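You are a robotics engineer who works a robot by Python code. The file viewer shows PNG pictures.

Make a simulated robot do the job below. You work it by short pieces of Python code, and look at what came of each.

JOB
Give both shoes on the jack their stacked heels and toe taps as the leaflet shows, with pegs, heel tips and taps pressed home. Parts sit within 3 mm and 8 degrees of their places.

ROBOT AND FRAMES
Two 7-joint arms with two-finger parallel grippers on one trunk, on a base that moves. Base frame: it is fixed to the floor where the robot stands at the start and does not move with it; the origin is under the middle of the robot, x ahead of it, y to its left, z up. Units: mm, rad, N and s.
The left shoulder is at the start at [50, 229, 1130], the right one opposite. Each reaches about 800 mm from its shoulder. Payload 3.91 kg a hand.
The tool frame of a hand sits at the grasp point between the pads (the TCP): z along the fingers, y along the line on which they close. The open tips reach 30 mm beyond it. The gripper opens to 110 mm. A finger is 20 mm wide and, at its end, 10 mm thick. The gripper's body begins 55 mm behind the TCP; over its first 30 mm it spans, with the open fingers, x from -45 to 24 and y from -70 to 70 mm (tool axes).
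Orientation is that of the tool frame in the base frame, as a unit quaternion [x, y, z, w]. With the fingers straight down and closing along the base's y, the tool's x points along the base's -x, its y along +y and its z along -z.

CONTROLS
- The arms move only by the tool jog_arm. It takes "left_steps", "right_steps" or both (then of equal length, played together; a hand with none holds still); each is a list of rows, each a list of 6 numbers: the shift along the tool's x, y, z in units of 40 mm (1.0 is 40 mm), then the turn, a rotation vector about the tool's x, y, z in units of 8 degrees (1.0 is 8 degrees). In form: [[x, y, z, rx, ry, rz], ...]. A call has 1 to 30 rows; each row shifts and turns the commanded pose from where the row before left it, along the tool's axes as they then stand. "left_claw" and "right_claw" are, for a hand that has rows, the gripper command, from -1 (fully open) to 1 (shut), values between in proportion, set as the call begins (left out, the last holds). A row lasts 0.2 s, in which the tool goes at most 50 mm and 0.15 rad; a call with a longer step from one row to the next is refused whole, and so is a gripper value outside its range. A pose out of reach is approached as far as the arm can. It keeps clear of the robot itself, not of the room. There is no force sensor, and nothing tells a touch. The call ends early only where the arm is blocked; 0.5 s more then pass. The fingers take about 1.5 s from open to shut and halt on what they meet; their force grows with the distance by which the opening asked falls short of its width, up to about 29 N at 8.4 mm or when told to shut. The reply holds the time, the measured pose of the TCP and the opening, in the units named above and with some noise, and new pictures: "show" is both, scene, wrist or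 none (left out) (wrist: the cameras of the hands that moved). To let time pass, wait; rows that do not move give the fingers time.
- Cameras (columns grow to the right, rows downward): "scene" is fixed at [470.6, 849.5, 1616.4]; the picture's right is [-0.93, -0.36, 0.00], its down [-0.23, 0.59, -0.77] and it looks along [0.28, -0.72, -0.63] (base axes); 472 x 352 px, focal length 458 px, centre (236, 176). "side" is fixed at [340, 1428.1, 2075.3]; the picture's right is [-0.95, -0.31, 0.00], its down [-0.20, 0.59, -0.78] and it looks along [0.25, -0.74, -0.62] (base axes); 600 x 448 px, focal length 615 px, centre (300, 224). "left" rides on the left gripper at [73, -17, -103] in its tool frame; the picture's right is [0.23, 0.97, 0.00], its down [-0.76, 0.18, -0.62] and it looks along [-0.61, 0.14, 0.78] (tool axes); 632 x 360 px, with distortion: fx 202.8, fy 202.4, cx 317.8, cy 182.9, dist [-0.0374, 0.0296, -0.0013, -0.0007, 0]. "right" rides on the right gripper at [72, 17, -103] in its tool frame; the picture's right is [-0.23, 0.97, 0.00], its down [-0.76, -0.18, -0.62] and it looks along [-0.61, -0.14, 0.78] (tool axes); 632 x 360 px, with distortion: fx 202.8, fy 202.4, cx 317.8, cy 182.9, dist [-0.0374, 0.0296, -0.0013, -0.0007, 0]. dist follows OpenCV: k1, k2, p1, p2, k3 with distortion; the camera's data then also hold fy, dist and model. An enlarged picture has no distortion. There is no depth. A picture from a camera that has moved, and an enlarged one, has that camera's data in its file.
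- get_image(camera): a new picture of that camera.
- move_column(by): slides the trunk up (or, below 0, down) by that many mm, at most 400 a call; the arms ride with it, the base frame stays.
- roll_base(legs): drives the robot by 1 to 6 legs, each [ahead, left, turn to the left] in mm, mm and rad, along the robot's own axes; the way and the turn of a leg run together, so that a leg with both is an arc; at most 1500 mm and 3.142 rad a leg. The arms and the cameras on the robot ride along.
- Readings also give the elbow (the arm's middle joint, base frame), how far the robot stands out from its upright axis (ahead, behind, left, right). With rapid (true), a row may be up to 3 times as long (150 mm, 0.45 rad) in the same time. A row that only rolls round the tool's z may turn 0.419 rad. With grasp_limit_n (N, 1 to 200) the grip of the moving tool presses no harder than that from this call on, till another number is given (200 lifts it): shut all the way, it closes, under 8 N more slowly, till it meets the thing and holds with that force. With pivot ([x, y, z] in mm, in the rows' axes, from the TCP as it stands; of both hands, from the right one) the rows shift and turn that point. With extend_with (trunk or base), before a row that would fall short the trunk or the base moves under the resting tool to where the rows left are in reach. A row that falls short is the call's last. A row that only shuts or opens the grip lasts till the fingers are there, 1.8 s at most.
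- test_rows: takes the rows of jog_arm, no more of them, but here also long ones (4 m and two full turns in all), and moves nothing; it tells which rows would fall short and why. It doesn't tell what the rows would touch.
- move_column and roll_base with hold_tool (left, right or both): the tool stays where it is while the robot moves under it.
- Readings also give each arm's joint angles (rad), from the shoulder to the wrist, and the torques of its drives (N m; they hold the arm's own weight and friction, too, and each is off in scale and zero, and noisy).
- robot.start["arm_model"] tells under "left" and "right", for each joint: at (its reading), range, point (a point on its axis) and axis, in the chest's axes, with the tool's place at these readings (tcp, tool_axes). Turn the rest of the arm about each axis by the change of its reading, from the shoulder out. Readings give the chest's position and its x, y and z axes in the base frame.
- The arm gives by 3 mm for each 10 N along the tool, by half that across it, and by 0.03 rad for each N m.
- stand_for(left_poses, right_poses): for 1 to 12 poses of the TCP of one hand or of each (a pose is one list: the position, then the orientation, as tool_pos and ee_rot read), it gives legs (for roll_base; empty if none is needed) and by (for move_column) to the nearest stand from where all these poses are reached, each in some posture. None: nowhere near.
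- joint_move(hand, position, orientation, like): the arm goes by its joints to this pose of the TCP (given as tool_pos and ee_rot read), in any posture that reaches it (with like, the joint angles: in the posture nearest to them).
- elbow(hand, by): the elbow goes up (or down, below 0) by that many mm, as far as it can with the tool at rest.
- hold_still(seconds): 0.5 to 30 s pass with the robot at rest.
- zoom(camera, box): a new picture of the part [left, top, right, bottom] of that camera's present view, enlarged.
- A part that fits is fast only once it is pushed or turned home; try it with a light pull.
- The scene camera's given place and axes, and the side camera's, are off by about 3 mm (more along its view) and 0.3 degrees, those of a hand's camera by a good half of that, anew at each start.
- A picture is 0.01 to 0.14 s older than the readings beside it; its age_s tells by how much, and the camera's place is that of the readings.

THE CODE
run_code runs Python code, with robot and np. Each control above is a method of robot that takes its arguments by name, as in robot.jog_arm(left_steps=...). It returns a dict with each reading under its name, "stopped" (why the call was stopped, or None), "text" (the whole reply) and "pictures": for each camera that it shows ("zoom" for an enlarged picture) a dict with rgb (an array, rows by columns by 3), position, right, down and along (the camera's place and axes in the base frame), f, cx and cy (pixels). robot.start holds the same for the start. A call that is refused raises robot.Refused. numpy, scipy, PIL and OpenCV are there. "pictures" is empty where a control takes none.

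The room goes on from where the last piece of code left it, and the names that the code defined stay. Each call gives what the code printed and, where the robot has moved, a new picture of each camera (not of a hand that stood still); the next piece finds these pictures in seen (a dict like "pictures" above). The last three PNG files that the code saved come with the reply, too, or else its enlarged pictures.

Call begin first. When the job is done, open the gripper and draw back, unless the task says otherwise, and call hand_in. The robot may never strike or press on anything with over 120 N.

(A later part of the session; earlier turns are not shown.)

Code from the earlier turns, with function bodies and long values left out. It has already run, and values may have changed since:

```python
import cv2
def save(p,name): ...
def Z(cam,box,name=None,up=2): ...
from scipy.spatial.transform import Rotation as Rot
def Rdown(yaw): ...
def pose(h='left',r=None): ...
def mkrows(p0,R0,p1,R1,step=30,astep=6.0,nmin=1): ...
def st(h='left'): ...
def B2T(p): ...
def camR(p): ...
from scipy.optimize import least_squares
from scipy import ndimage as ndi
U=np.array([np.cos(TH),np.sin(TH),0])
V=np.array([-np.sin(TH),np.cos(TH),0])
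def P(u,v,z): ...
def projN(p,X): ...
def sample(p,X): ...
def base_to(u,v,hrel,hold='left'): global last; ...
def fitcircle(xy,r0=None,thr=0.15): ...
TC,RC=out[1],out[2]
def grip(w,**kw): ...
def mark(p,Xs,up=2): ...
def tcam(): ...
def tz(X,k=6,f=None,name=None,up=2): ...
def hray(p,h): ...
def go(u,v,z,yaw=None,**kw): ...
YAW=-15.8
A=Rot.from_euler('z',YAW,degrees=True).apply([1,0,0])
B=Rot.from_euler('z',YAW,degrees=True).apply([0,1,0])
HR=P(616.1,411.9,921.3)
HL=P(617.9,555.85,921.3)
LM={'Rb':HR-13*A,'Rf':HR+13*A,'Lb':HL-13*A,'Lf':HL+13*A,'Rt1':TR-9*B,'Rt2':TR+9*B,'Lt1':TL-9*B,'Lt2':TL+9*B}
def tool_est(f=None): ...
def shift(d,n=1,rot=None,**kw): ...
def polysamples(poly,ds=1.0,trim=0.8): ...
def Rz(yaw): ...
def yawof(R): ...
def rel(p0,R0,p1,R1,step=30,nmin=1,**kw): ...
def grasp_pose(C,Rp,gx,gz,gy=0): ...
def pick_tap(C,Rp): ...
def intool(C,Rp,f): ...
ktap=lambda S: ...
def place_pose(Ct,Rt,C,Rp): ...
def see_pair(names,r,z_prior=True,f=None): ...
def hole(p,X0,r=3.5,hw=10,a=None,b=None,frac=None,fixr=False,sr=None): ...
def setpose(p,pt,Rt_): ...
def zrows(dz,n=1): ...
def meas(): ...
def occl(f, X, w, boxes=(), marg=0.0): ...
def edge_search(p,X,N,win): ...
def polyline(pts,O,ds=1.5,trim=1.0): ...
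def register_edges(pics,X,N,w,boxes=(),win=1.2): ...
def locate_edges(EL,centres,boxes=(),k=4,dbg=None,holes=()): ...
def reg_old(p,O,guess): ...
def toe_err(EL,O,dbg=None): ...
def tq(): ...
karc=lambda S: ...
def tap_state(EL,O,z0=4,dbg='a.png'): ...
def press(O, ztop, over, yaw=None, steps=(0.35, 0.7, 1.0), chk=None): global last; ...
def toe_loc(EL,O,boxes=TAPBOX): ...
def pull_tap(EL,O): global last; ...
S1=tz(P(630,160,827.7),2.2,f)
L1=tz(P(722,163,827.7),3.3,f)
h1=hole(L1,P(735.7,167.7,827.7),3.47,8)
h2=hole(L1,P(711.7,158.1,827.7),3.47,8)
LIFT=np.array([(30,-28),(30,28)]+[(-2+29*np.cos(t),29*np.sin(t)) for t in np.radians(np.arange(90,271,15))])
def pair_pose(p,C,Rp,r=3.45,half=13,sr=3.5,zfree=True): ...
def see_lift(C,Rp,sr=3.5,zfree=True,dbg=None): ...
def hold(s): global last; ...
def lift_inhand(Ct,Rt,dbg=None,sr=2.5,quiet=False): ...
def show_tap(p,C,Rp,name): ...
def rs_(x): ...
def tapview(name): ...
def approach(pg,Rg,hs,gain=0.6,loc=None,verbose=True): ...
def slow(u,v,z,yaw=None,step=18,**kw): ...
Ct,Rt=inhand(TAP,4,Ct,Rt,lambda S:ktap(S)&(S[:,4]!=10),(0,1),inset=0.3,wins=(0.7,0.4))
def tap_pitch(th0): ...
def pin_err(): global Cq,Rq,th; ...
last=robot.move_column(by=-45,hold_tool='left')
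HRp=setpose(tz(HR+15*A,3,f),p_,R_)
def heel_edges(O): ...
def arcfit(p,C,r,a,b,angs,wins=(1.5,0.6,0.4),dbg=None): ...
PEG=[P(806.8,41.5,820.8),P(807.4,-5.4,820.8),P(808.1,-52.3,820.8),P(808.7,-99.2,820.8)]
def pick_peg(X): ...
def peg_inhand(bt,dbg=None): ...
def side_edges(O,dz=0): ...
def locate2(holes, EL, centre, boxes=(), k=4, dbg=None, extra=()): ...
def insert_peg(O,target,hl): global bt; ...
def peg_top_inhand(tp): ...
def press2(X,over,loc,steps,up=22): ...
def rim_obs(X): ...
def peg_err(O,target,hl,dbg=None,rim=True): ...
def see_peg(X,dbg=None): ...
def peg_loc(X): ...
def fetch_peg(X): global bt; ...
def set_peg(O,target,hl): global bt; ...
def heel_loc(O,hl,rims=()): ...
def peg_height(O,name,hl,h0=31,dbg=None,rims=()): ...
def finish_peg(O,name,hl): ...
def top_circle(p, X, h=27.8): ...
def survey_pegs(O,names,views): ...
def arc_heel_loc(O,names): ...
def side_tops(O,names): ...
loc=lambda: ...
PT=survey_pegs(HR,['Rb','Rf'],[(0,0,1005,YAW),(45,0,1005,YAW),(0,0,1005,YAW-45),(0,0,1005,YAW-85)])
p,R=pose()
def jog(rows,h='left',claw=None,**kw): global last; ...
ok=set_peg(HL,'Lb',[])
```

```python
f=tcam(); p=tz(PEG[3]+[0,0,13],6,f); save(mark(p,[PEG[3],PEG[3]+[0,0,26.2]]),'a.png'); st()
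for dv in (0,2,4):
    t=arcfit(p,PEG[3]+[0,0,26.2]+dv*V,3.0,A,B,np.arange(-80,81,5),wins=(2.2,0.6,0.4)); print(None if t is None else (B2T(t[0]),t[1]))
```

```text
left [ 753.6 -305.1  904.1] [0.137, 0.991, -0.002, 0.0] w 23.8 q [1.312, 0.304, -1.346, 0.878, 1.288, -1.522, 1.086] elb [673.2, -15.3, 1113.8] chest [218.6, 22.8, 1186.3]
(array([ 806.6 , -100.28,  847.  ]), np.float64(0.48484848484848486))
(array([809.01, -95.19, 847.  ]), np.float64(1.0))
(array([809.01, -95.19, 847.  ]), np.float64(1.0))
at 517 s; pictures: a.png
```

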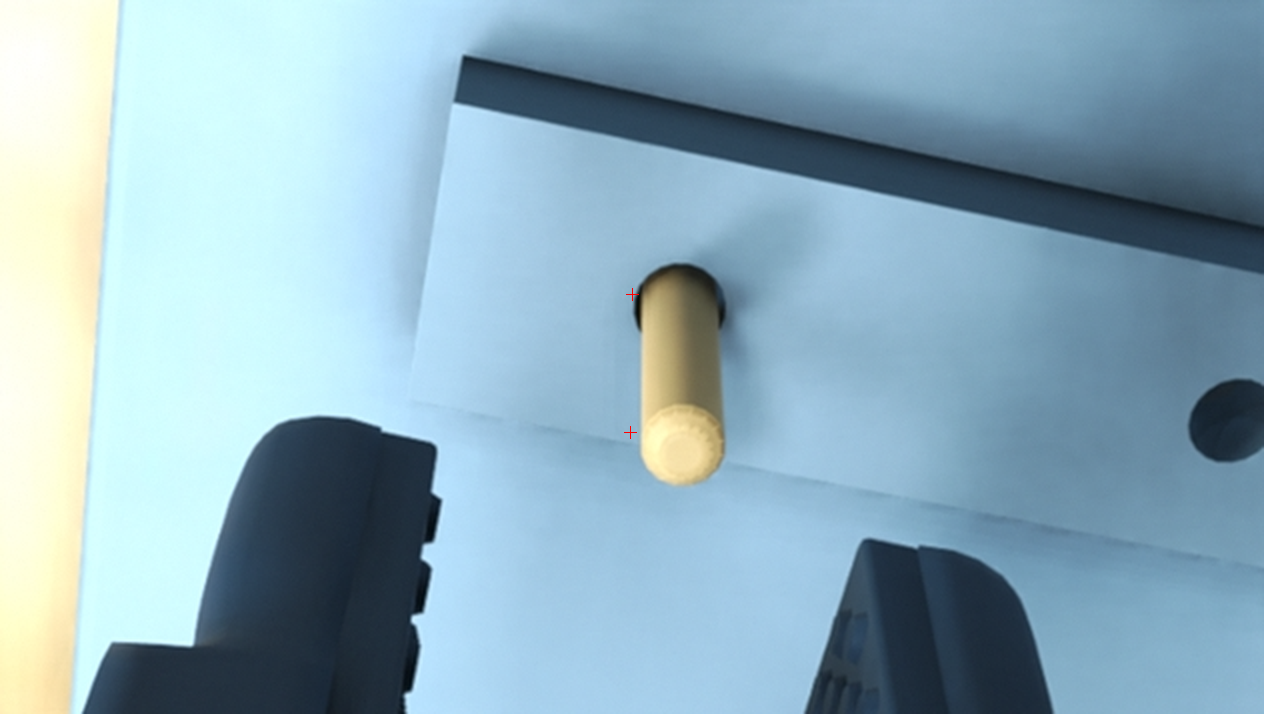

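```python
PEG[3]=P(809,-95.5,820.8)
fetch_peg(PEG[3]); ok=set_peg(HL,'Lb',[]); print(ok)
```

```text
peg end expected [ 0.18 -0.27 51.08]
peg end [ 0.46 -0.62 51.08] 1.00 w 4.5
peg end rel [ 0.37  0.   21.99] tilt [-0.1  -0.19] (1, 31, array([-0.51,  0.57, -0.05])) [-3.41  7.25]
peg end [ 0.45 -0.59 51.08] 0.97 w 4.5
peg end rel [-0.73 -0.79  6.36] tilt [-0.19 -0.17] (1, 29, array([-0.3 ,  0.64,  0.5 ])) [-3.4   6.93]
peg end rel [ 0.11 -0.03  1.48] tilt [-0.1  -0.24] (1, 29, array([0.33, 0.8 , 0.61])) [-3.28  6.91]
peg end rel [ 0.03 -0.27 -1.69] tilt [-0.16 -0.22] (0, 28, array([-0.14,  0.69,  0.03])) [-3.22  6.6 ]
peg end rel [ 0.27  0.12 -3.52] tilt [-0.08 -0.21] (0, 28, array([-0.3 ,  0.59,  0.04])) [-3.47  6.27]
peg end rel [ 0.35  0.23 -4.53] tilt [-0.09 -0.21] (0, 28, array([-0.39,  0.37,  0.07])) [-4.16  5.43]
peg end rel [ 0.4   0.15 -5.97] tilt [-0.15 -0.15] (0, 27, array([-0.27,  0.58,  0.05])) [-4.44  4.8 ]
True
at 543 s; pictures: scene, left, side, b.png, a.png
```

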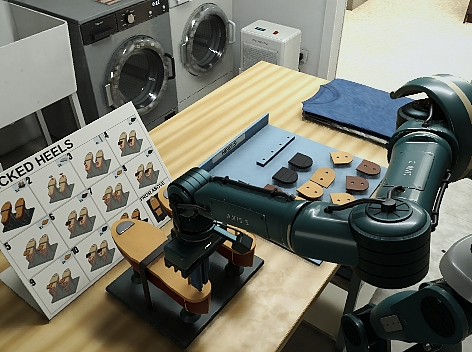

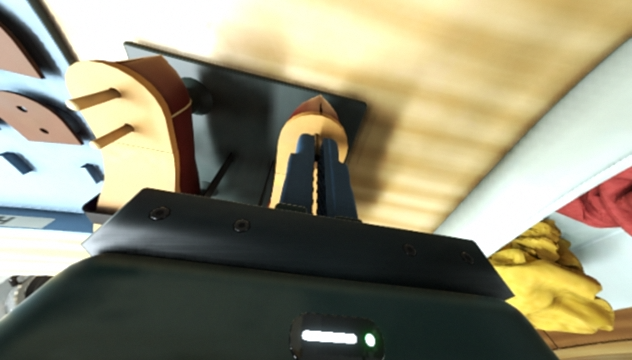

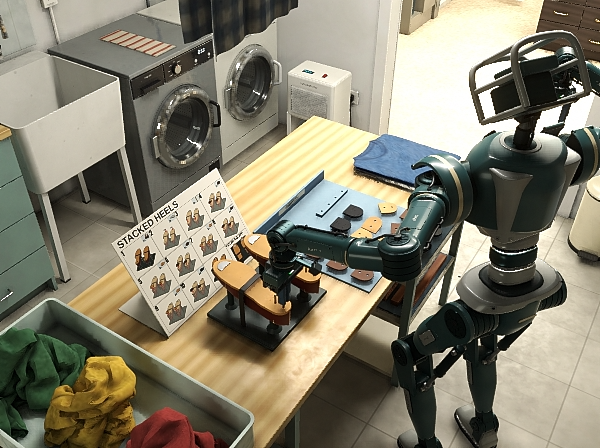

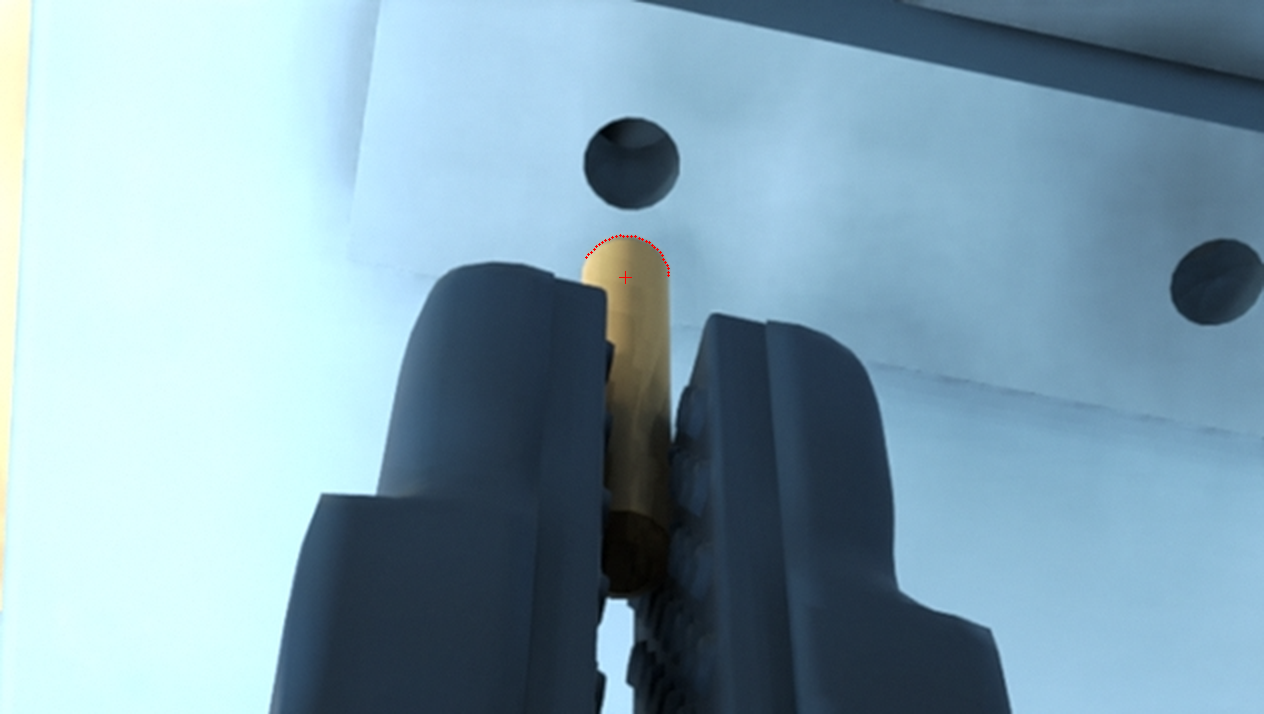

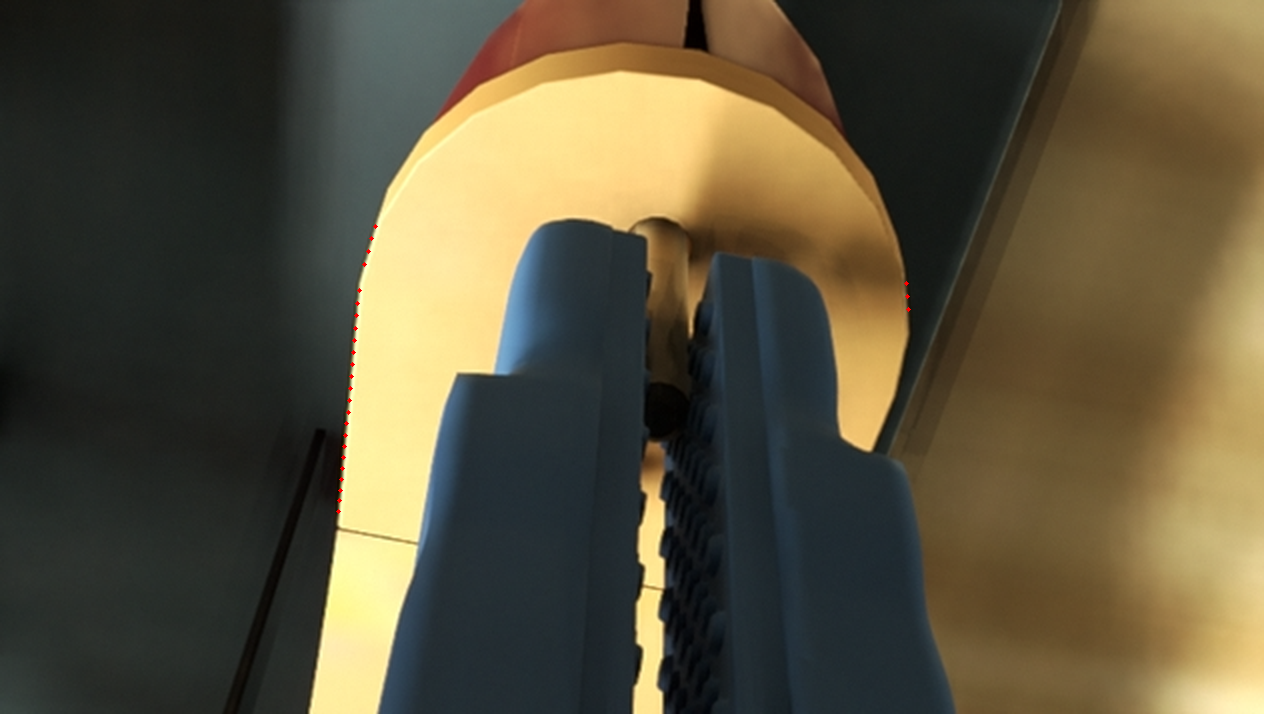

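```python
finish_peg(HL,'Lb',[])
go(605,556,1040); go(640,400,1040)
base_to(185,85,-10)
grip(110)
PT.update(survey_pegs(HL,['Lb','Lf'],[(0,0,1005,YAW),(45,0,1005,YAW),(0,0,1005,YAW+40),(0,0,1005,YAW-45),(0,0,1005,YAW-85)]))
go(618,556,1020)
PT.update(survey_pegs(HR,['Rb','Rf'],[(0,0,1005,YAW),(45,0,1005,YAW),(0,0,1005,YAW+40),(0,0,1005,YAW-45),(0,0,1005,YAW-75)]))
go(616,412,1030); st()
```

```text
Lb shoulder height 31.54 side 0.51 fit 1.00
start [ 1.16 -0.22  1.69]
cmd -3.0 tip rel [ 0.35 -0.54  0.82] dq [ 0.02 -0.44 -2.29] w 0.0
cmd -7.0 tip rel [ 0.54 -0.18 -3.19] dq [ 0.53  0.26 -2.59] w 0.0
cmd -11.0 tip rel [-0.01 -0.61 -3.3 ] dq [-0.07 -0.41 -4.28] w 0.0
cmd -15.0 tip rel [ 0.29 -0.59 -3.18] dq [-0.45 -1.07 -6.15] w 0.0
held at z 950.68
fingertip 29.38
Lb shoulder height 26.59 side 0.37 fit 1.00
base [182.99  86.72] -10.038255647216976 None []
left [ 722.4  220.8 1037.7] [0.139, 0.99, 0.002, -0.003] w 24.0 q [1.251, 1.346, -1.098, 1.92, 1.562, -1.754, 0.712] elb [544.2, 455.4, 1176.8] chest [200.3, 33.5, 1194.8]
Lf miss 0 0 -15.8
Lf miss 0 0 -100.8
Lb top rel [-1.08 -0.07 28.78] [0.27 0.05 0.23 0.05 0.06]
Lf top rel [ 0.02  0.04 29.02] [0.05 0.02 0.05]
Rb miss 0 0 24.2
Rf miss 0 0 24.2
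Rf miss 0 0 -90.8
Rb top rel [-0.   -0.08 28.88] [0.15 0.13 0.08 0.02]
Rf top rel [ 0.47 -0.47 28.6 ] [0.04 0.1  0.09]
left [ 701.9  238.3 1029.9] [0.134, 0.991, 0.001, 0.001] w 110.0 q [0.946, 1.426, -0.805, 2.009, 1.552, -1.738, 0.712] elb [520.9, 473.8, 1168.9] chest [201.0, 34.1, 1192.7]
at 588 s; pictures: scene, right, left, side, a.png
```

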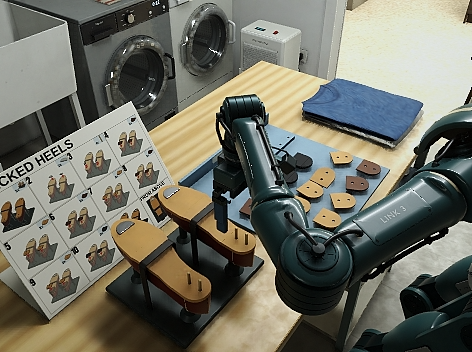

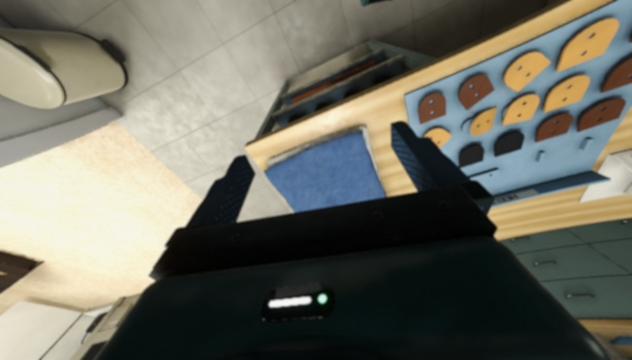

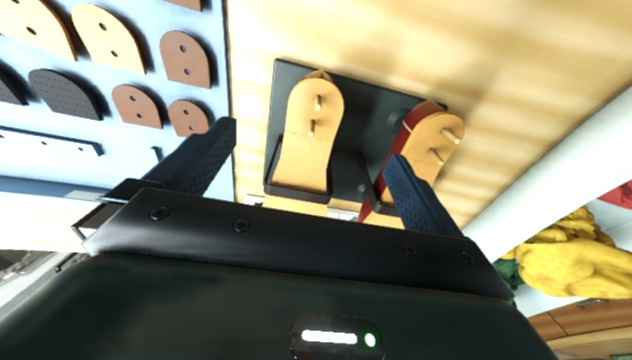

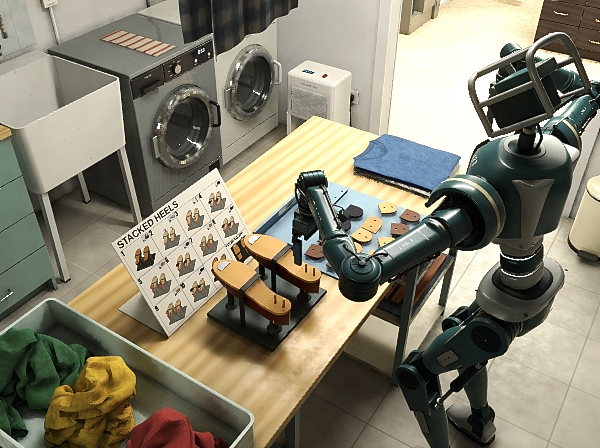

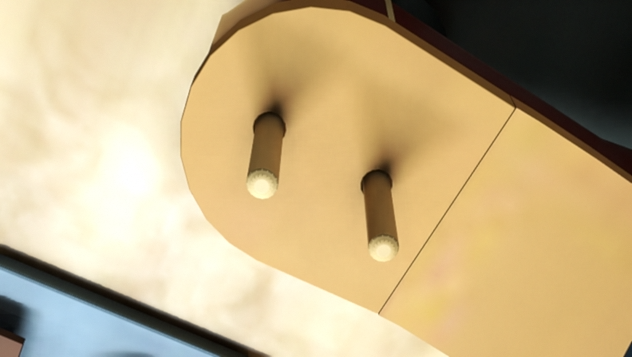

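```python
def back_edges(O,dz=-7.5):
    S=polysamples(LIFT,1.2,1.0); S=S[S[:,2]<-0.45]; return O+S[:,:1]*A+S[:,1:2]*B+[0,0,dz], S[:,2:3]*A+S[:,3:4]*B
BK={}; corr={}
for nm,O,names in [('R',HR,['Rb','Rf']),('L',HL,['Lb','Lf'])]:
    u,v,_=B2T(O); go(u,v,1020); Es=[]; cs=[]
    for z in (1000,985,985):
        go(u+1,v,z); p,R=heel_loc(O,[],names); cs.append(p-tool_est()[0]); pic=setpose(tz(O-18*A,4.5),p,R)
        X,N=back_edges(O); Q,ok=edge_search(pic,X,N,0.8); Es.append(np.where(ok,((Q-X)*N).sum(1),np.nan))
    Es=np.array(Es); print(nm,np.nanmean(Es,1),np.nanstd(Es,1),np.isnan(Es).sum(1),B2T(np.mean(cs,0)))
    e=np.nanmedian(Es,0); k=~np.isnan(e); BK[nm]=(X[k]+e[k,None]*N[k],N[k])
    im=mark(pic,[LM[n] for n in names])
    for Y in BK[nm][0]: cv2.circle(im,tuple(int(round(a)) for a in projN(pic,Y)*2-0.5),2,(0,255,0),-1)
    save(im,{'R':'a.png','L':'b.png'}[nm]); go(u,v,1020)
```

```text
R [ 0.   -0.01  0.01] [0.19 0.2  0.19] [4 5 5] [-0.06  0.67  1.07]
code85:11: RuntimeWarning: All-NaN slice encountered
  e=np.nanmedian(Es,0); k=~np.isnan(e); BK[nm]=(X[k]+e[k,None]*N[k],N[k])
L [-0.03 -0.05 -0.03] [0.19 0.16 0.13] [3 1 2] [-1.03  0.45 -0.22]
at 595 s; pictures: scene, left, side, a.png, b.png
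```

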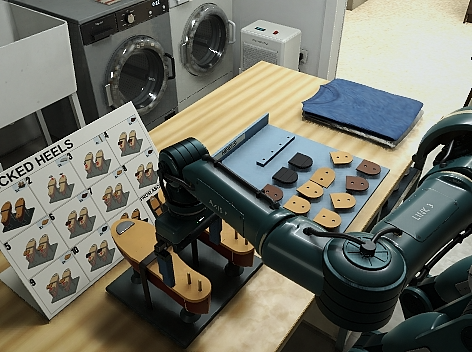

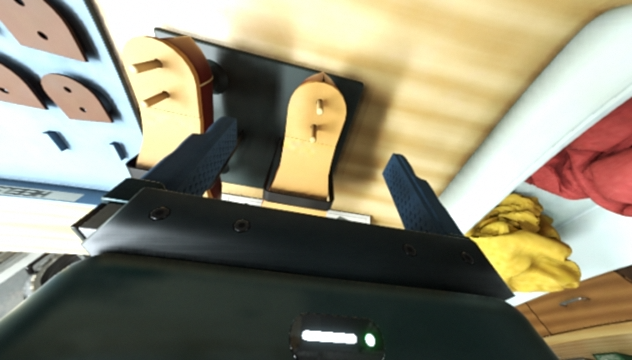

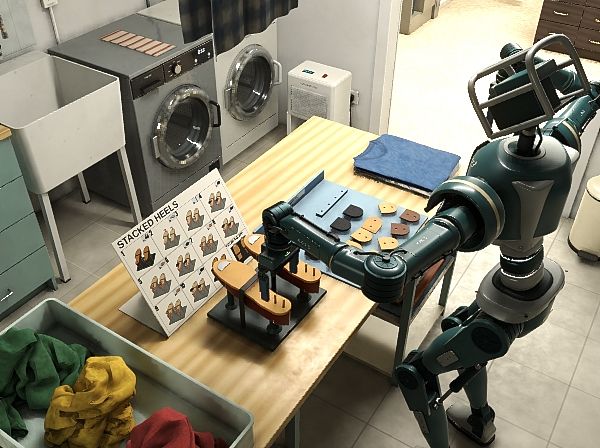

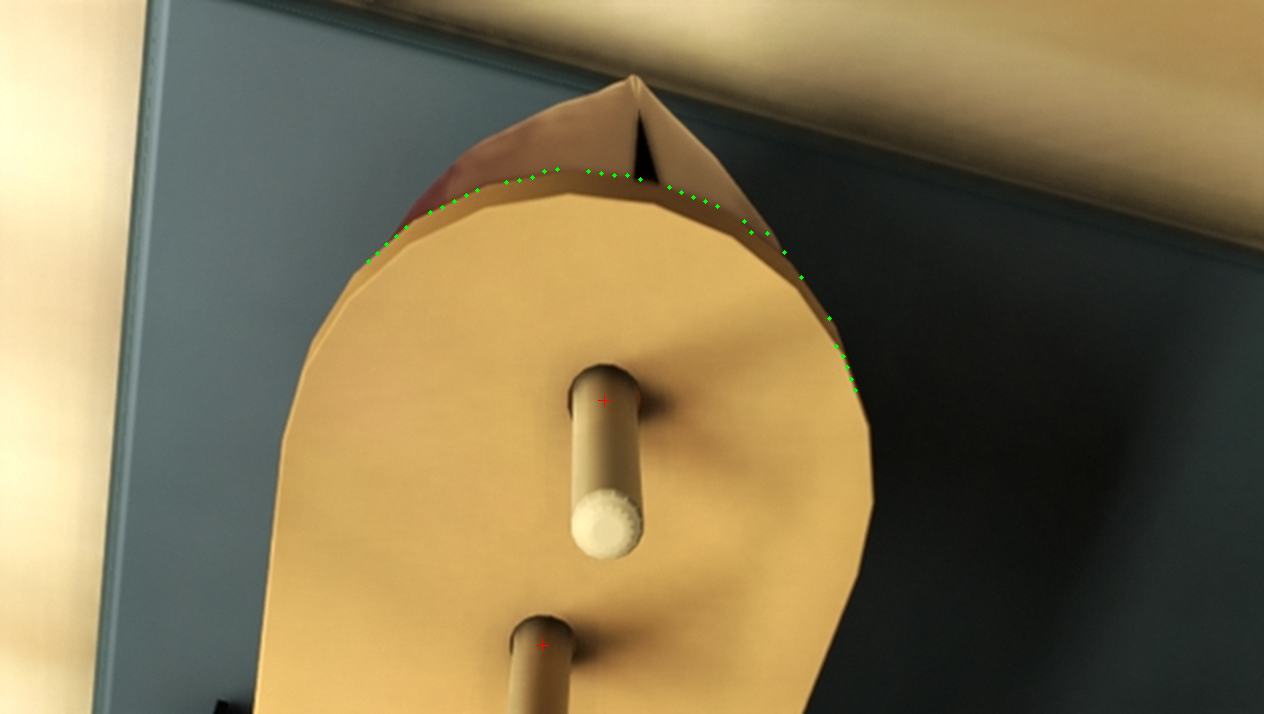

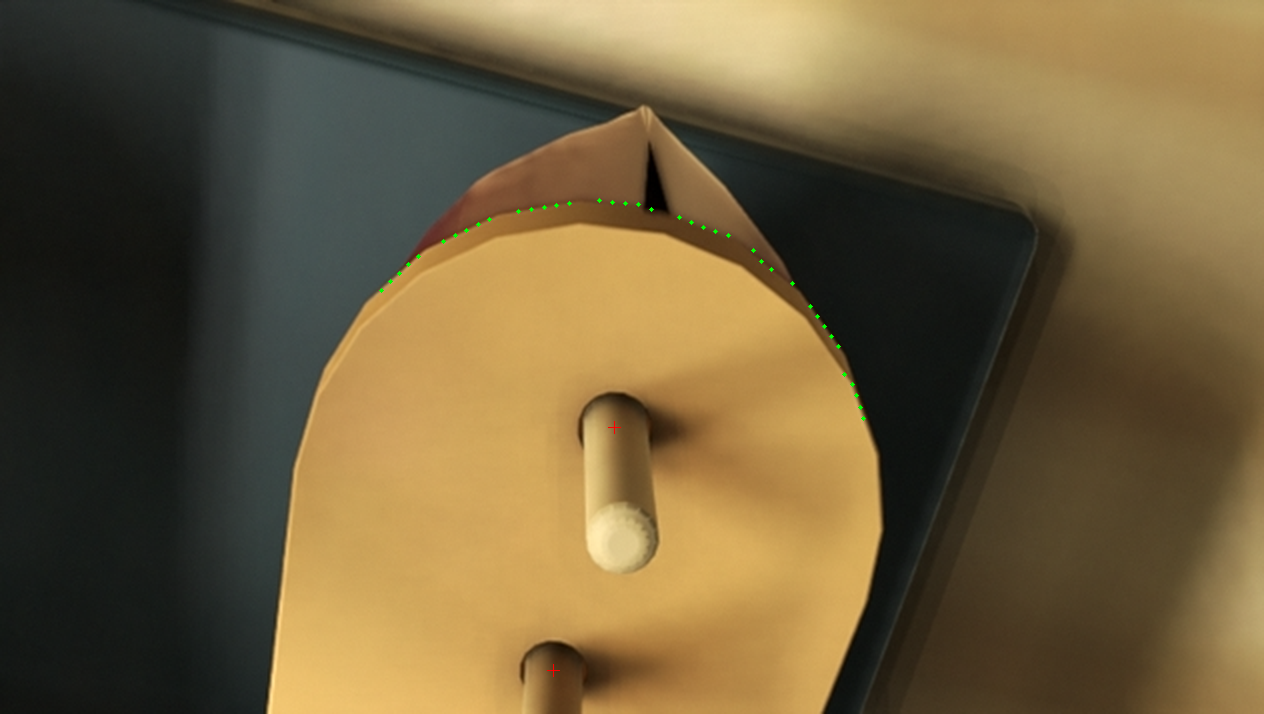

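```python
PTrel={n:PT[n]-LM[n] for n in PT}
HR=HR-np.array([-0.2,0.45,0.45]); HL=HL-np.array([-0.62,0.62,0.45])
LM.update({'Rb':HR-13*A,'Rf':HR+13*A,'Lb':HL-13*A,'Lf':HL+13*A}); HEEL={'R':HR,'L':HL}
TOP={n:LM[n]+PTrel[n] for n in PTrel}
for n in TOP: TOP[n][2]=HR[2]+28.85
def back_loc(s,dbg=None,info=False):
    O=HEEL[s]; f=tcam(); p0,R0=tool_est(f); pic=tz(O-24*A-[0,0,7],6,f); X,N=back_edges(O); x=np.zeros(6)
    for win in (1.0,0.45,0.3):
        R=Rot.from_rotvec(x[3:])*R0; q=setpose(pic,p0+x[:3],R); Q,ok=edge_search(q,X,N,win)
        dd=(R*RC).inv().apply(Q[ok]-q['position'])
        def err(x):
            R=Rot.from_rotvec(x[3:])*R0; c=p0+x[:3]+R.apply(TC); d=(R*RC).apply(dd); Y=c+d*((X[ok,2]-c[2])/d[:,2])[:,None]; return ((Y-X[ok])*N[ok]).sum(1)
        s_=least_squares(lambda x:np.r_[(lambda e:np.sign(e)*np.sqrt(np.log1p((e/0.12)**2))*0.6)(err(x)),x[:2]/0.5,x[2]/0.25,x[3:]/0.0005],x,x_scale=[1,1,1,.003,.003,.003]); x=s_.x
    R=Rot.from_rotvec(x[3:])*R0; n=int((np.abs(err(x))<0.15).sum())
    if dbg:
        q=setpose(pic,p0+x[:3],R); im=mark(q,[])
        for Y in X: cv2.circle(im,tuple(int(round(a)) for a in projN(q,Y)*2-0.5),2,(0,255,0),-1)
        save(im,dbg)
    return (p0+x[:3],R,(n,np.round(x[:3],2))) if info else (p0+x[:3],R)
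def fetch_lift(u,v,yrel,depth=6.5,force=10):
    global Ct,Rt
    p=B2T(pose()[0]); 
    if p[2]<1005: go(p[0],p[1],1015)
    go(u,v,1010,yrel-15,claw=1-2*70/110); go(u,v,885,yrel-15)
    C,Rp,f,inl=see_lift(P(u,v,826.6),Rz(yrel-15),sr=5); print('lift at',B2T(C),'yaw %.1f'%(yawof(Rp)+15))
    assert abs(C[2]-826.6)<3.5
    for h in [8,-1,-depth,-depth,-depth]:
        pg,Rg=grasp_pose(C,Rp,1,h); d=pg-f['tool'][0]; dt=Rp.inv().apply(d)
        if h==-depth and abs(dt[2])<0.8 and abs(dt[1])<0.9 and abs(dt[0])<1.5: break
        g=1.0 if np.hypot(d[0],d[1])>2.5 else 0.6
        rel(*f['tool'],f['tool'][0]+d*[g,g,1 if abs(d[2])>2 else 0.7],Rg,step=8); C,Rp,f,inl=see_lift(C,Rp)
    Ct,Rt=intool(C,Rp,f); grip(62); grip(0,grasp_limit_n=force); hold(0.6); assert last['left_grip_width']>55
    shift([0,0,5],n=2); shift([0,0,25],n=3); Ct[1]=-0.6; Ct,Rt=lift_inhand(Ct,Rt)
    p=B2T(pose()[0]); slow(p[0],p[1],1012,yrel-15,step=22)
def peg_target(s):
    b,f_=TOP[s+'b'],TOP[s+'f']; d=f_-b; M=(b+f_)/2; M[2]=HEEL[s][2]
    return M,Rz(np.degrees(np.arctan2(d[1],d[0])))
TH_L=4.0
def lift_err(s,dbg=None):
    p,R,info=back_loc(s,dbg,True); M,Rm=peg_target(s); d=p+R.apply(Ct+Rt.apply([0,0,-TH_L]))-M
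    rv=(Rm*(R*Rt).inv()).as_rotvec()
    print('  underside rel',np.array([d@A,d@B,d[2]]),'rot',np.degrees(-rv),info,tq()[[0,2]]); return d,rv
def hover(s):
    global Ct,Rt
    M,Rm=peg_target(s); pg,Rg=place_pose(Ct,Rt,M+[0,0,TH_L],Rm)
    rel(*pose(),np.r_[pg[:2],1012],Rg,step=22); assert last['left_grip_width']>55
    Ct,Rt=lift_inhand(Ct,Rt); pg,Rg=place_pose(Ct,Rt,M+[0,0,TH_L],Rm)
    rel(*tool_est(),pg+[0,0,44],Rg,step=10); d,rv=lift_err(s)
    shift([-0.7*d[0],-0.7*d[1],35-d[2]],n=2,rot=0.6*rv); d,rv=lift_err(s)
    shift([-0.6*d[0],-0.6*d[1],31.8-d[2]],n=2,rot=0.5*rv); d,rv=lift_err(s)
    for i in range(5):
        if np.hypot(d[0],d[1])<0.6: break
        shift([-0.6*d[0],-0.6*d[1],0]); d,rv=lift_err(s)
    return d
fetch_lift(704.7,238.2,0.6)
d=hover('R'); lift_err('R','a.png'); Ct,Rt=lift_inhand(Ct,Rt,'b.png')
```

```text
Traceback (most recent call last):
  File "code86", line 56, in <module>
    fetch_lift(704.7,238.2,0.6)
    ~~~~~~~~~~^^^^^^^^^^^^^^^^^
  File "code86", line 26, in fetch_lift
    C,Rp,f,inl=see_lift(P(u,v,826.6),Rz(yrel-15),sr=5); print('lift at',B2T(C),'yaw %.1f'%(yawof(Rp)+15))
               ~~~~~~~~^^^^^^^^^^^^^^^^^^^^^^^^^^^^^^^
  File "code48", line 14, in see_lift
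    if r is None: raise RuntimeError('lift holes not found')
                  ^^^^^^^^^^^^^^^^^^^^^^^^^^^^^^^^^^^^^^^^^^
RuntimeError: lift holes not found
at 599 s; pictures: scene, left, side, 1803_zoom.png
```

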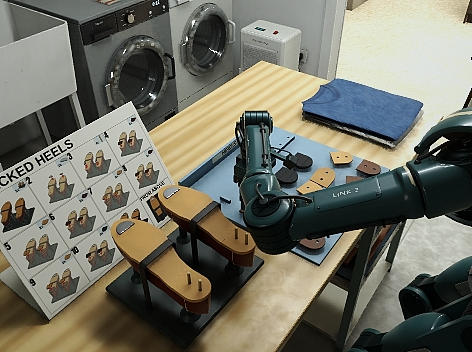

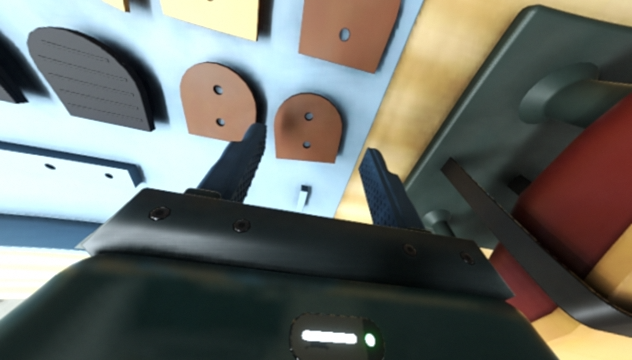

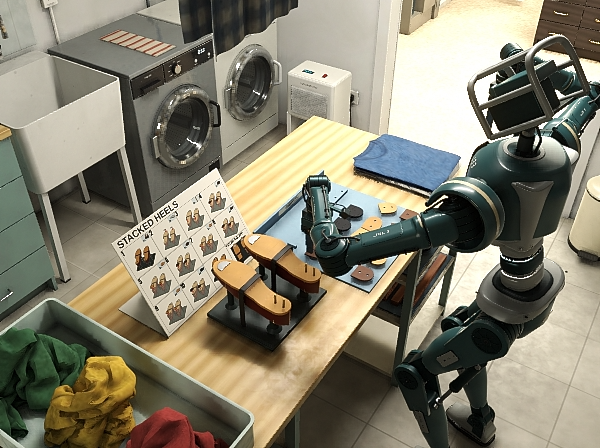

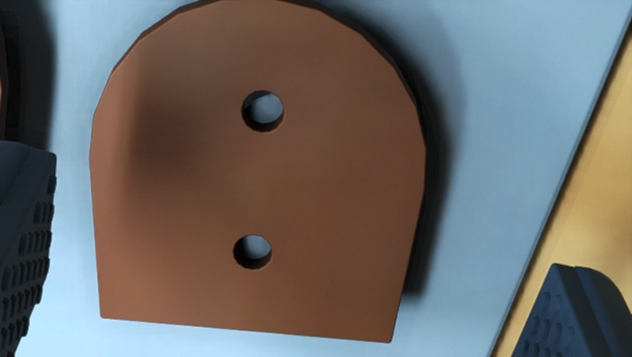

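```python
def first_look(u,v,yrel):
    f=tcam(); C=P(u,v,826.6); Rp=Rz(yrel-15); p=tz(C,4,f); r=pair_pose(p,C,Rp,sr=10,zfree=False)
    if r is None or abs(r[2]-26)>1.2: save(p,'a.png'); raise RuntimeError('first look failed %s'%(r,))
    return see_lift(r[0],r[1])
def fetch_lift(u,v,yrel,depth=6.5,force=10,there=False):
    global Ct,Rt
    p=B2T(pose()[0])
    if not there:
        if p[2]<1005: go(p[0],p[1],1015)
        go(u,v,1010,yrel-15,claw=1-2*70/110); go(u,v,885,yrel-15)
    C,Rp,f,inl=first_look(u,v,yrel); print('lift at',B2T(C),'yaw %.1f'%(yawof(Rp)+15))
    assert abs(C[2]-826.6)<3.5
    for h in [8,-1,-depth,-depth,-depth]:
        pg,Rg=grasp_pose(C,Rp,1,h); d=pg-f['tool'][0]; dt=Rp.inv().apply(d)
        if h==-depth and abs(dt[2])<0.8 and abs(dt[1])<0.9 and abs(dt[0])<1.5: break
        g=1.0 if np.hypot(d[0],d[1])>2.5 else 0.6
        rel(*f['tool'],f['tool'][0]+d*[g,g,1 if abs(d[2])>2 else 0.7],Rg,step=8); C,Rp,f,inl=see_lift(C,Rp)
    Ct,Rt=intool(C,Rp,f); grip(62); grip(0,grasp_limit_n=force); hold(0.6); assert last['left_grip_width']>55
    shift([0,0,5],n=2); shift([0,0,25],n=3); Ct[1]=-0.6; Ct,Rt=lift_inhand(Ct,Rt)
    p,R=pose(); rel(p,R,np.r_[p[:2],1012],R,step=22)
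fetch_lift(704.7,238.2,0.6,there=True)
d=hover('R'); lift_err('R','a.png'); Ct,Rt=lift_inhand(Ct,Rt,'b.png')
```

```text
Traceback (most recent call last):
  File "code87", line 22, in <module>
    fetch_lift(704.7,238.2,0.6,there=True)
    ~~~~~~~~~~^^^^^^^^^^^^^^^^^^^^^^^^^^^^
  File "code87", line 12, in fetch_lift
    C,Rp,f,inl=first_look(u,v,yrel); print('lift at',B2T(C),'yaw %.1f'%(yawof(Rp)+15))
               ~~~~~~~~~~^^^^^^^^^^
  File "code87", line 4, in first_look
    if r is None or abs(r[2]-26)>1.2: save(p,'a.png'); raise RuntimeError('first look failed %s'%(r,))
                                                       ^^^^^^^^^^^^^^^^^^^^^^^^^^^^^^^^^^^^^^^^^^^^^^^
RuntimeError: first look failed None
at 599 s; pictures: a.png
```

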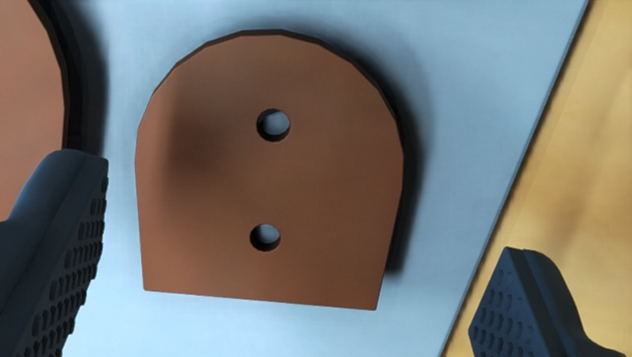

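```python
hole_old=hole
def hole(p,X0,r=3.5,hw=10,a=None,b=None,frac=None,fixr=False,sr=None):
    a=U if a is None else a; b=V if b is None else b; X0=np.array(X0,float)
    sr=sr or max(hw-r-0.5,2); res=0.15; hw=sr+r+1.5; g=np.arange(-hw,hw+1e-6,res)
    im=cv2.GaussianBlur(np.sqrt(np.clip(sample(p,X0+g[:,None,None]*a+g[None,:,None]*b),0,None)),(0,0),0.8)
    cs=np.arange(-sr,sr+1e-6,res); an=np.linspace(0,2*np.pi,40,endpoint=False)
    def ring(rr): return np.stack([im[np.ix_(np.round((cs+rr*np.cos(t)+hw)/res).astype(int),np.round((cs+rr*np.sin(t)+hw)/res).astype(int))] for t in an])
    out=ring(r+0.35); inn=ring(r-0.35); col=np.median(ring(r+1.2),0)
    sc=(np.minimum(np.linalg.norm(inn-col,axis=-1),3.0)-np.minimum(np.linalg.norm(out-col,axis=-1),3.0)).mean(0)
    i,j=np.unravel_index(np.argmax(sc),sc.shape); c=np.array([cs[i],cs[j]]); rr=r
    for it,win in enumerate([0.55,0.4]):
        an=np.linspace(0,2*np.pi,60,endpoint=False); t=np.arange(rr-win-0.2,rr+win+0.35,0.04)
        XY=c+t[None,:,None]*np.stack([np.cos(an),np.sin(an)],-1)[:,None]
        pr=sample(p,X0+XY[...,:1]*a+XY[...,1:]*b); oc=pr[:,-3:].mean(1,keepdims=True)
        dd=np.minimum(np.linalg.norm(pr-oc,axis=-1),0.9*np.linalg.norm(oc,axis=-1))
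        gr=-ndi.gaussian_filter1d(dd,2.5,axis=1,order=1)
        k=np.argmax(gr[:,4:-6],1)+4
        xy=XY[np.arange(len(an)),k]
        q,inl=fitcircle(xy,r if fixr else None); c=q[:2]; rr=q[2]
        if not(0.7*r<rr<1.3*r): return None
    X=X0+c[0]*a+c[1]*b
    d=camR(p).inv().apply(X-p['position'])
    return dict(X=X,r=rr,inl=inl,n=d[:2]/d[2],score=sc.max())
f=tcam(); C=P(704.7,238.2,826.6); p=tz(C,4,f)
for s in (-1,1):
    for fn in (hole_old,hole):
        h=fn(p,C+s*13*U,3.45,sr=10); print(None if h is None else (B2T(h['X']),h['r'],h['inl'],h['score']))
for pp,X in [(L1,h1['X']),(L1,h2['X']),(S1,P(635,154,827.7)),(HRp,P(603.1,412,921.3))]:
    for fn in (hole_old,hole):
        h=fn(pp,X,3.45,sr=4); print(None if h is None else (B2T(h['X']),h['r'],h['inl'],h['score']))
```

```text
(array([695.56, 227.58, 826.6 ]), np.float64(2.9757536647085994), np.float64(0.5333333333333333), np.float64(0.16220495398825713))
(array([695.61, 227.6 , 826.6 ]), np.float64(3.104503522327585), np.float64(0.5333333333333333), np.float32(0.46290246))
(array([720.91, 230.52, 826.6 ]), np.float64(3.446760037224372), np.float64(0.95), np.float64(0.39615772964180535))
(array([720.91, 230.5 , 826.6 ]), np.float64(3.425590688188415), np.float64(0.9166666666666666), np.float32(2.5124767))
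(array([735.55, 169.84, 827.7 ]), np.float64(3.4398049184409376), np.float64(1.0), np.float64(0.4201524310193315))
(array([735.56, 169.84, 827.7 ]), np.float64(3.4290319582149533), np.float64(1.0), np.float32(2.5498595))
(array([711.65, 159.97, 827.7 ]), np.float64(3.4200246628292303), np.float64(0.8666666666666667), np.float64(0.39909177087123193))
(array([711.64, 159.97, 827.7 ]), np.float64(3.427092002851428), np.float64(0.85), np.float32(2.491467))
(array([634.66, 154.1 , 827.7 ]), np.float64(3.298112572532785), np.float64(0.7), np.float64(0.4531623488998071))
(array([634.71, 154.11, 827.7 ]), np.float64(3.305716854215105), np.float64(0.6833333333333333), np.float32(2.0073495))
(array([603.14, 412.09, 921.3 ]), np.float64(3.3392709146425283), np.float64(1.0), np.float64(0.395509311257176))
(array([603.13, 412.08, 921.3 ]), np.float64(3.3337495681509037), np.float64(1.0), np.float32(2.6749341))
at 599 s; pictures: 1808_zoom.png
```

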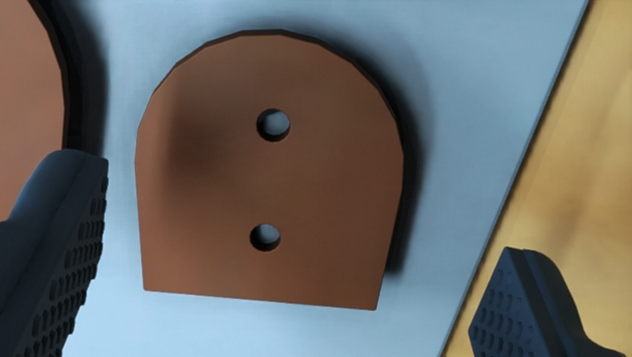

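```python
def fetch_lift(u,v,yrel,depth=6.5,force=10,there=False,opening=68):
    global Ct,Rt
    p=B2T(pose()[0])
    if not there:
        if p[2]<1005: go(p[0],p[1],1015)
        go(u,v,1010,yrel-15,claw=1-2*opening/110)
    go(u,v,885,yrel-15,claw=1-2*opening/110)
    C,Rp,f,inl=first_look(u,v,yrel); print('lift at',B2T(C),'yaw %.1f'%(yawof(Rp)+15))
    assert abs(C[2]-826.6)<3.5
    def step(h):
        nonlocal C,Rp,f
        pg,Rg=grasp_pose(C,Rp,1,h); d=pg-f['tool'][0]; g=1.0 if np.hypot(d[0],d[1])>2.5 else 0.6
        rel(*f['tool'],f['tool'][0]+d*[g,g,1 if abs(d[2])>2 else 0.7],Rg,step=8); C,Rp,f,inl=see_lift(C,Rp)
        return Rp.inv().apply(grasp_pose(C,Rp,1,h)[0]-f['tool'][0])
    step(10); e=step(3)
    for i in range(4):
        if abs(e[1])<0.7: break
        e=step(3)
    for i in range(4):
        e=step(-depth)
        if abs(e[2])<0.8 and abs(e[1])<1.0 and abs(e[0])<1.5: break
    Ct,Rt=intool(C,Rp,f)
    if opening>66: grip(62)
    grip(0,grasp_limit_n=force); hold(0.6); assert last['left_grip_width']>55
    shift([0,0,5],n=2); shift([0,0,25],n=3); Ct[1]=-0.6; Ct,Rt=lift_inhand(Ct,Rt)
    p,R=pose(); rel(p,R,np.r_[p[:2],1012],R,step=22)
fetch_lift(703.5,155.2,1,there=True,opening=63)
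d=hover('R'); lift_err('R','a.png'); Ct,Rt=lift_inhand(Ct,Rt,'b.png')
```

```text
lift at [703.77 155.26 826.45] yaw 1.0
Traceback (most recent call last):
  File "code89", line 28, in <module>
    fetch_lift(703.5,155.2,1,there=True,opening=63)
    ~~~~~~~~~~^^^^^^^^^^^^^^^^^^^^^^^^^^^^^^^^^^^^^
  File "code89", line 26, in fetch_lift
    shift([0,0,5],n=2); shift([0,0,25],n=3); Ct[1]=-0.6; Ct,Rt=lift_inhand(Ct,Rt)
                                                               ~~~~~~~~~~~^^^^^^^
  File "code49", line 8, in lift_inhand
    save(p,'a.png'); raise RuntimeError('lift not in hand, w=%s'%last['left_grip_width'])
                     ^^^^^^^^^^^^^^^^^^^^^^^^^^^^^^^^^^^^^^^^^^^^^^^^^^^^^^^^^^^^^^^^^^^^
RuntimeError: lift not in hand, w=54.2
at 607 s; pictures: scene, left, side, a.png
```

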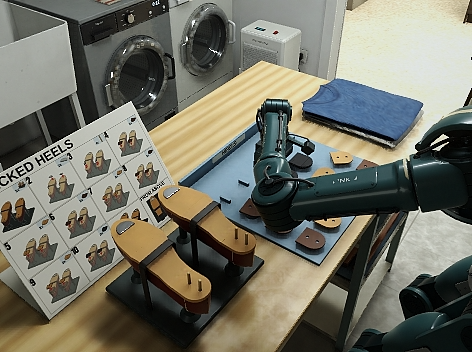

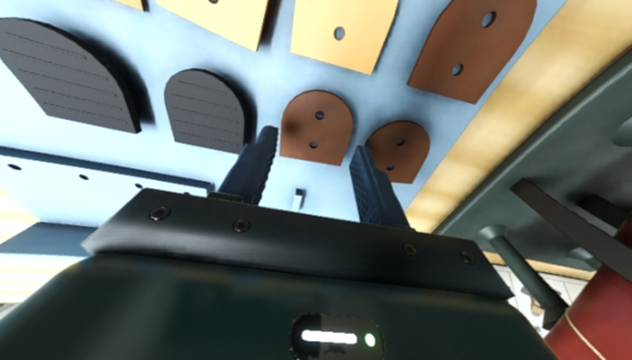

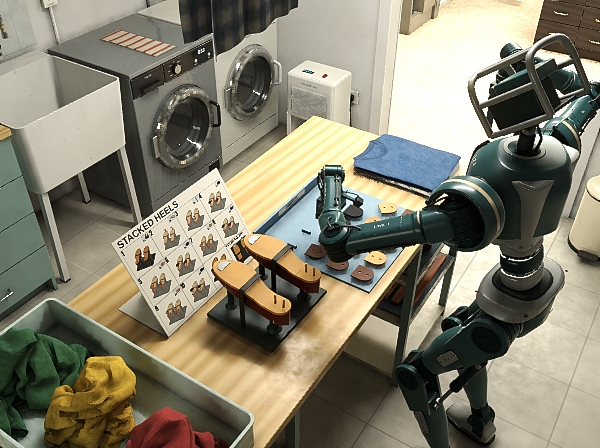

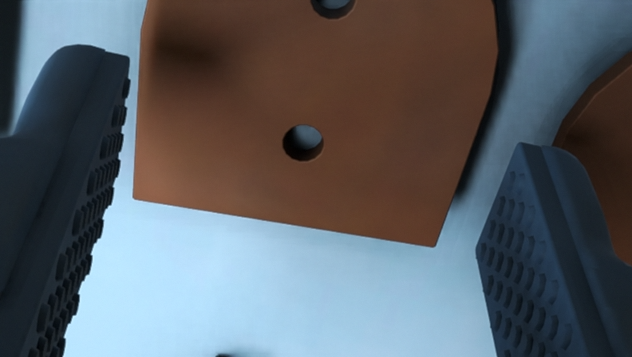

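```python
print(last['text'][:300]); hold(0.5); print(last['left_grip_width']); hold(1.0); print(last['left_grip_width'])
print(Ct)
print(grip(63)); C,Rp,f,inl=first_look(703.5,155.2,1); print(B2T(C),yawof(Rp)+15,B2T(f['tool'][0]))
r=pair_pose(tz(P(708,228.6,826.6),4,f),P(708,228.6,826.6),Rz(-7),sr=6); print(None if r is None else (B2T(r[0]),yawof(r[1])+15))
Z('left',[250,70,450,190],'a.png')
```

```text
t: 606.6
left_tool_pos: [721.8, -31.1, 878.0]
left_ee_rot: [0.121, 0.993, 0.0, 0.001]
left_grip_width: 54.2
left_joint angles: [1.068, 0.555, -1.216, 1.506, 1.143, -1.607, 1.058]
left_joint torques: [13.27, 0.5, 6.77, 2.27, 0.02, -0.12, 0.08]
left_elbow: [626.2, 252.5, 1061.4]
right_tool_pos: [289.7
14.1
0.2
[ 1.51 -0.6  20.25]
63.3
[702.46 156.07 825.91] 3.2606154870852535 [705.96 157.29 877.27]
(array([707.6 , 229.01, 825.46]), np.float64(8.221040165370276))
at 612 s; pictures: scene, left, side, a.png
```

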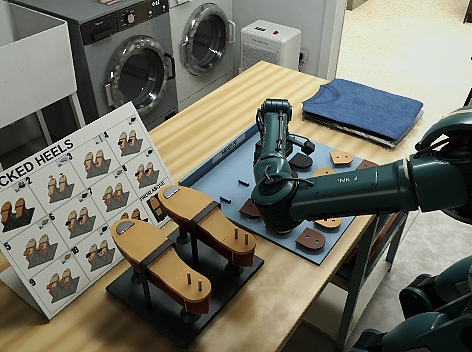

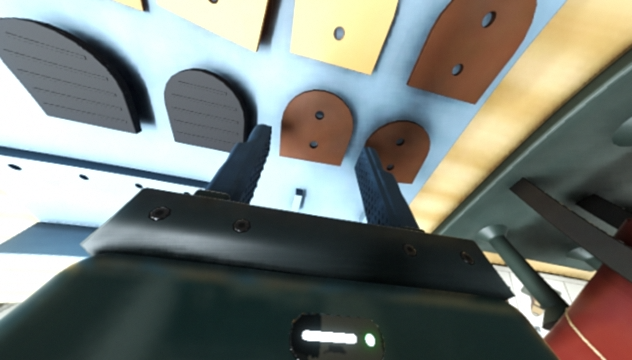

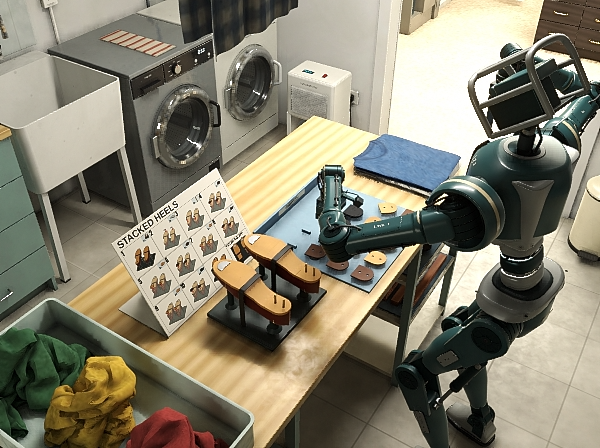

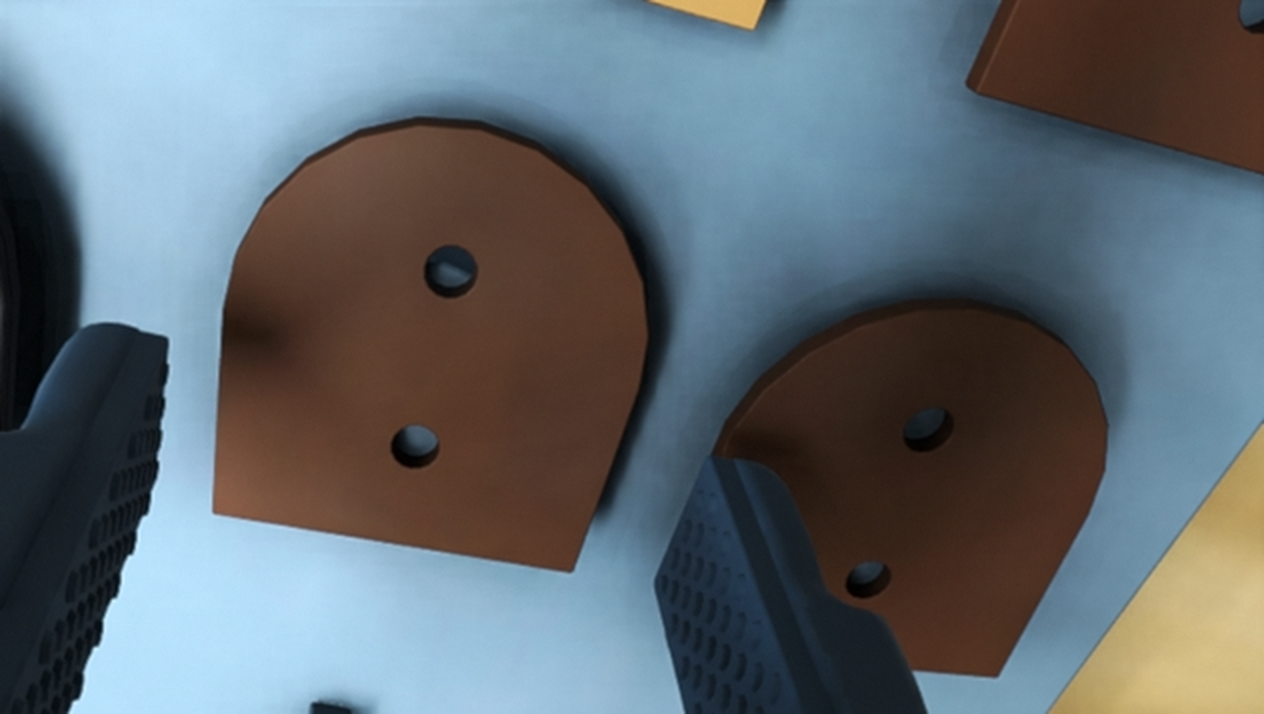

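```python
def descend_lift(C,Rp,f,depth,gx=1):
    def step(h):
        nonlocal C,Rp,f
        pg,Rg=grasp_pose(C,Rp,gx,h); d=pg-f['tool'][0]; g=1.0 if np.hypot(d[0],d[1])>2.5 else 0.6
        rel(*f['tool'],f['tool'][0]+d*[g,g,1 if abs(d[2])>2 else 0.7],Rg,step=8); C,Rp,f,inl=see_lift(C,Rp)
        return Rp.inv().apply(grasp_pose(C,Rp,gx,h)[0]-f['tool'][0])
    step(10); e=step(3)
    for i in range(4):
        if abs(e[1])<0.7: break
        e=step(3)
    for i in range(4):
        e=step(-depth)
        if abs(e[2])<0.8 and abs(e[1])<1.0 and abs(e[0])<1.5: break
    return intool(C,Rp,f)
Ct,Rt=descend_lift(C,Rp,f,7,gx=2); print(Ct,last['t'])
print(grip(54,grasp_limit_n=200),last['t']); Ct[1]=-0.6
for i in range(3): hold(0.5); Ct,Rt=lift_inhand(Ct,Rt)
shift([0,0,3],n=2); Ct,Rt=lift_inhand(Ct,Rt)
for i in range(4): hold(0.7); Ct,Rt=lift_inhand(Ct,Rt)
for dz in (4,-4,4,-4): shift([0,0,dz]); Ct,Rt=lift_inhand(Ct,Rt,'a.png')
print(B2T(tool_est()[0]))
```

```text
[ 2.5  -0.66 20.3 ] 613.9
56.9 614.7
in hand [ 2.8  -0.84 20.66] [0.04 0.18 0.03] 1.00 w 56.9
in hand [ 2.81 -0.84 20.62] [0.04 0.18 0.01] 1.00 w 56.9
in hand [ 2.81 -0.85 20.61] [0.04 0.18 0.02] 1.00 w 56.9
in hand [ 2.78 -0.84 20.67] [0.04 0.18 0.01] 1.00 w 56.9
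in hand [ 2.81 -0.84 20.64] [0.04 0.18 0.01] 1.00 w 56.9
in hand [ 2.8  -0.84 20.65] [0.04 0.18 0.  ] 1.00 w 56.9
in hand [ 2.78 -0.83 20.68] [0.04 0.18 0.  ] 1.00 w 56.9
in hand [ 2.77 -0.83 20.7 ] [ 0.04  0.18 -0.01] 1.00 w 56.9
in hand [ 2.79 -0.84 20.63] [0.04 0.18 0.02] 0.98 w 56.9
in hand [ 2.78 -0.83 20.67] [ 0.04  0.18 -0.  ] 1.00 w 56.9
in hand [ 2.79 -0.84 20.64] [0.04 0.18 0.03] 1.00 w 56.9
in hand [ 2.8  -0.83 20.66] [ 0.04  0.18 -0.01] 1.00 w 56.9
[704.69 155.44 848.4 ]
at 622 s; pictures: scene, left, side, a.png
```

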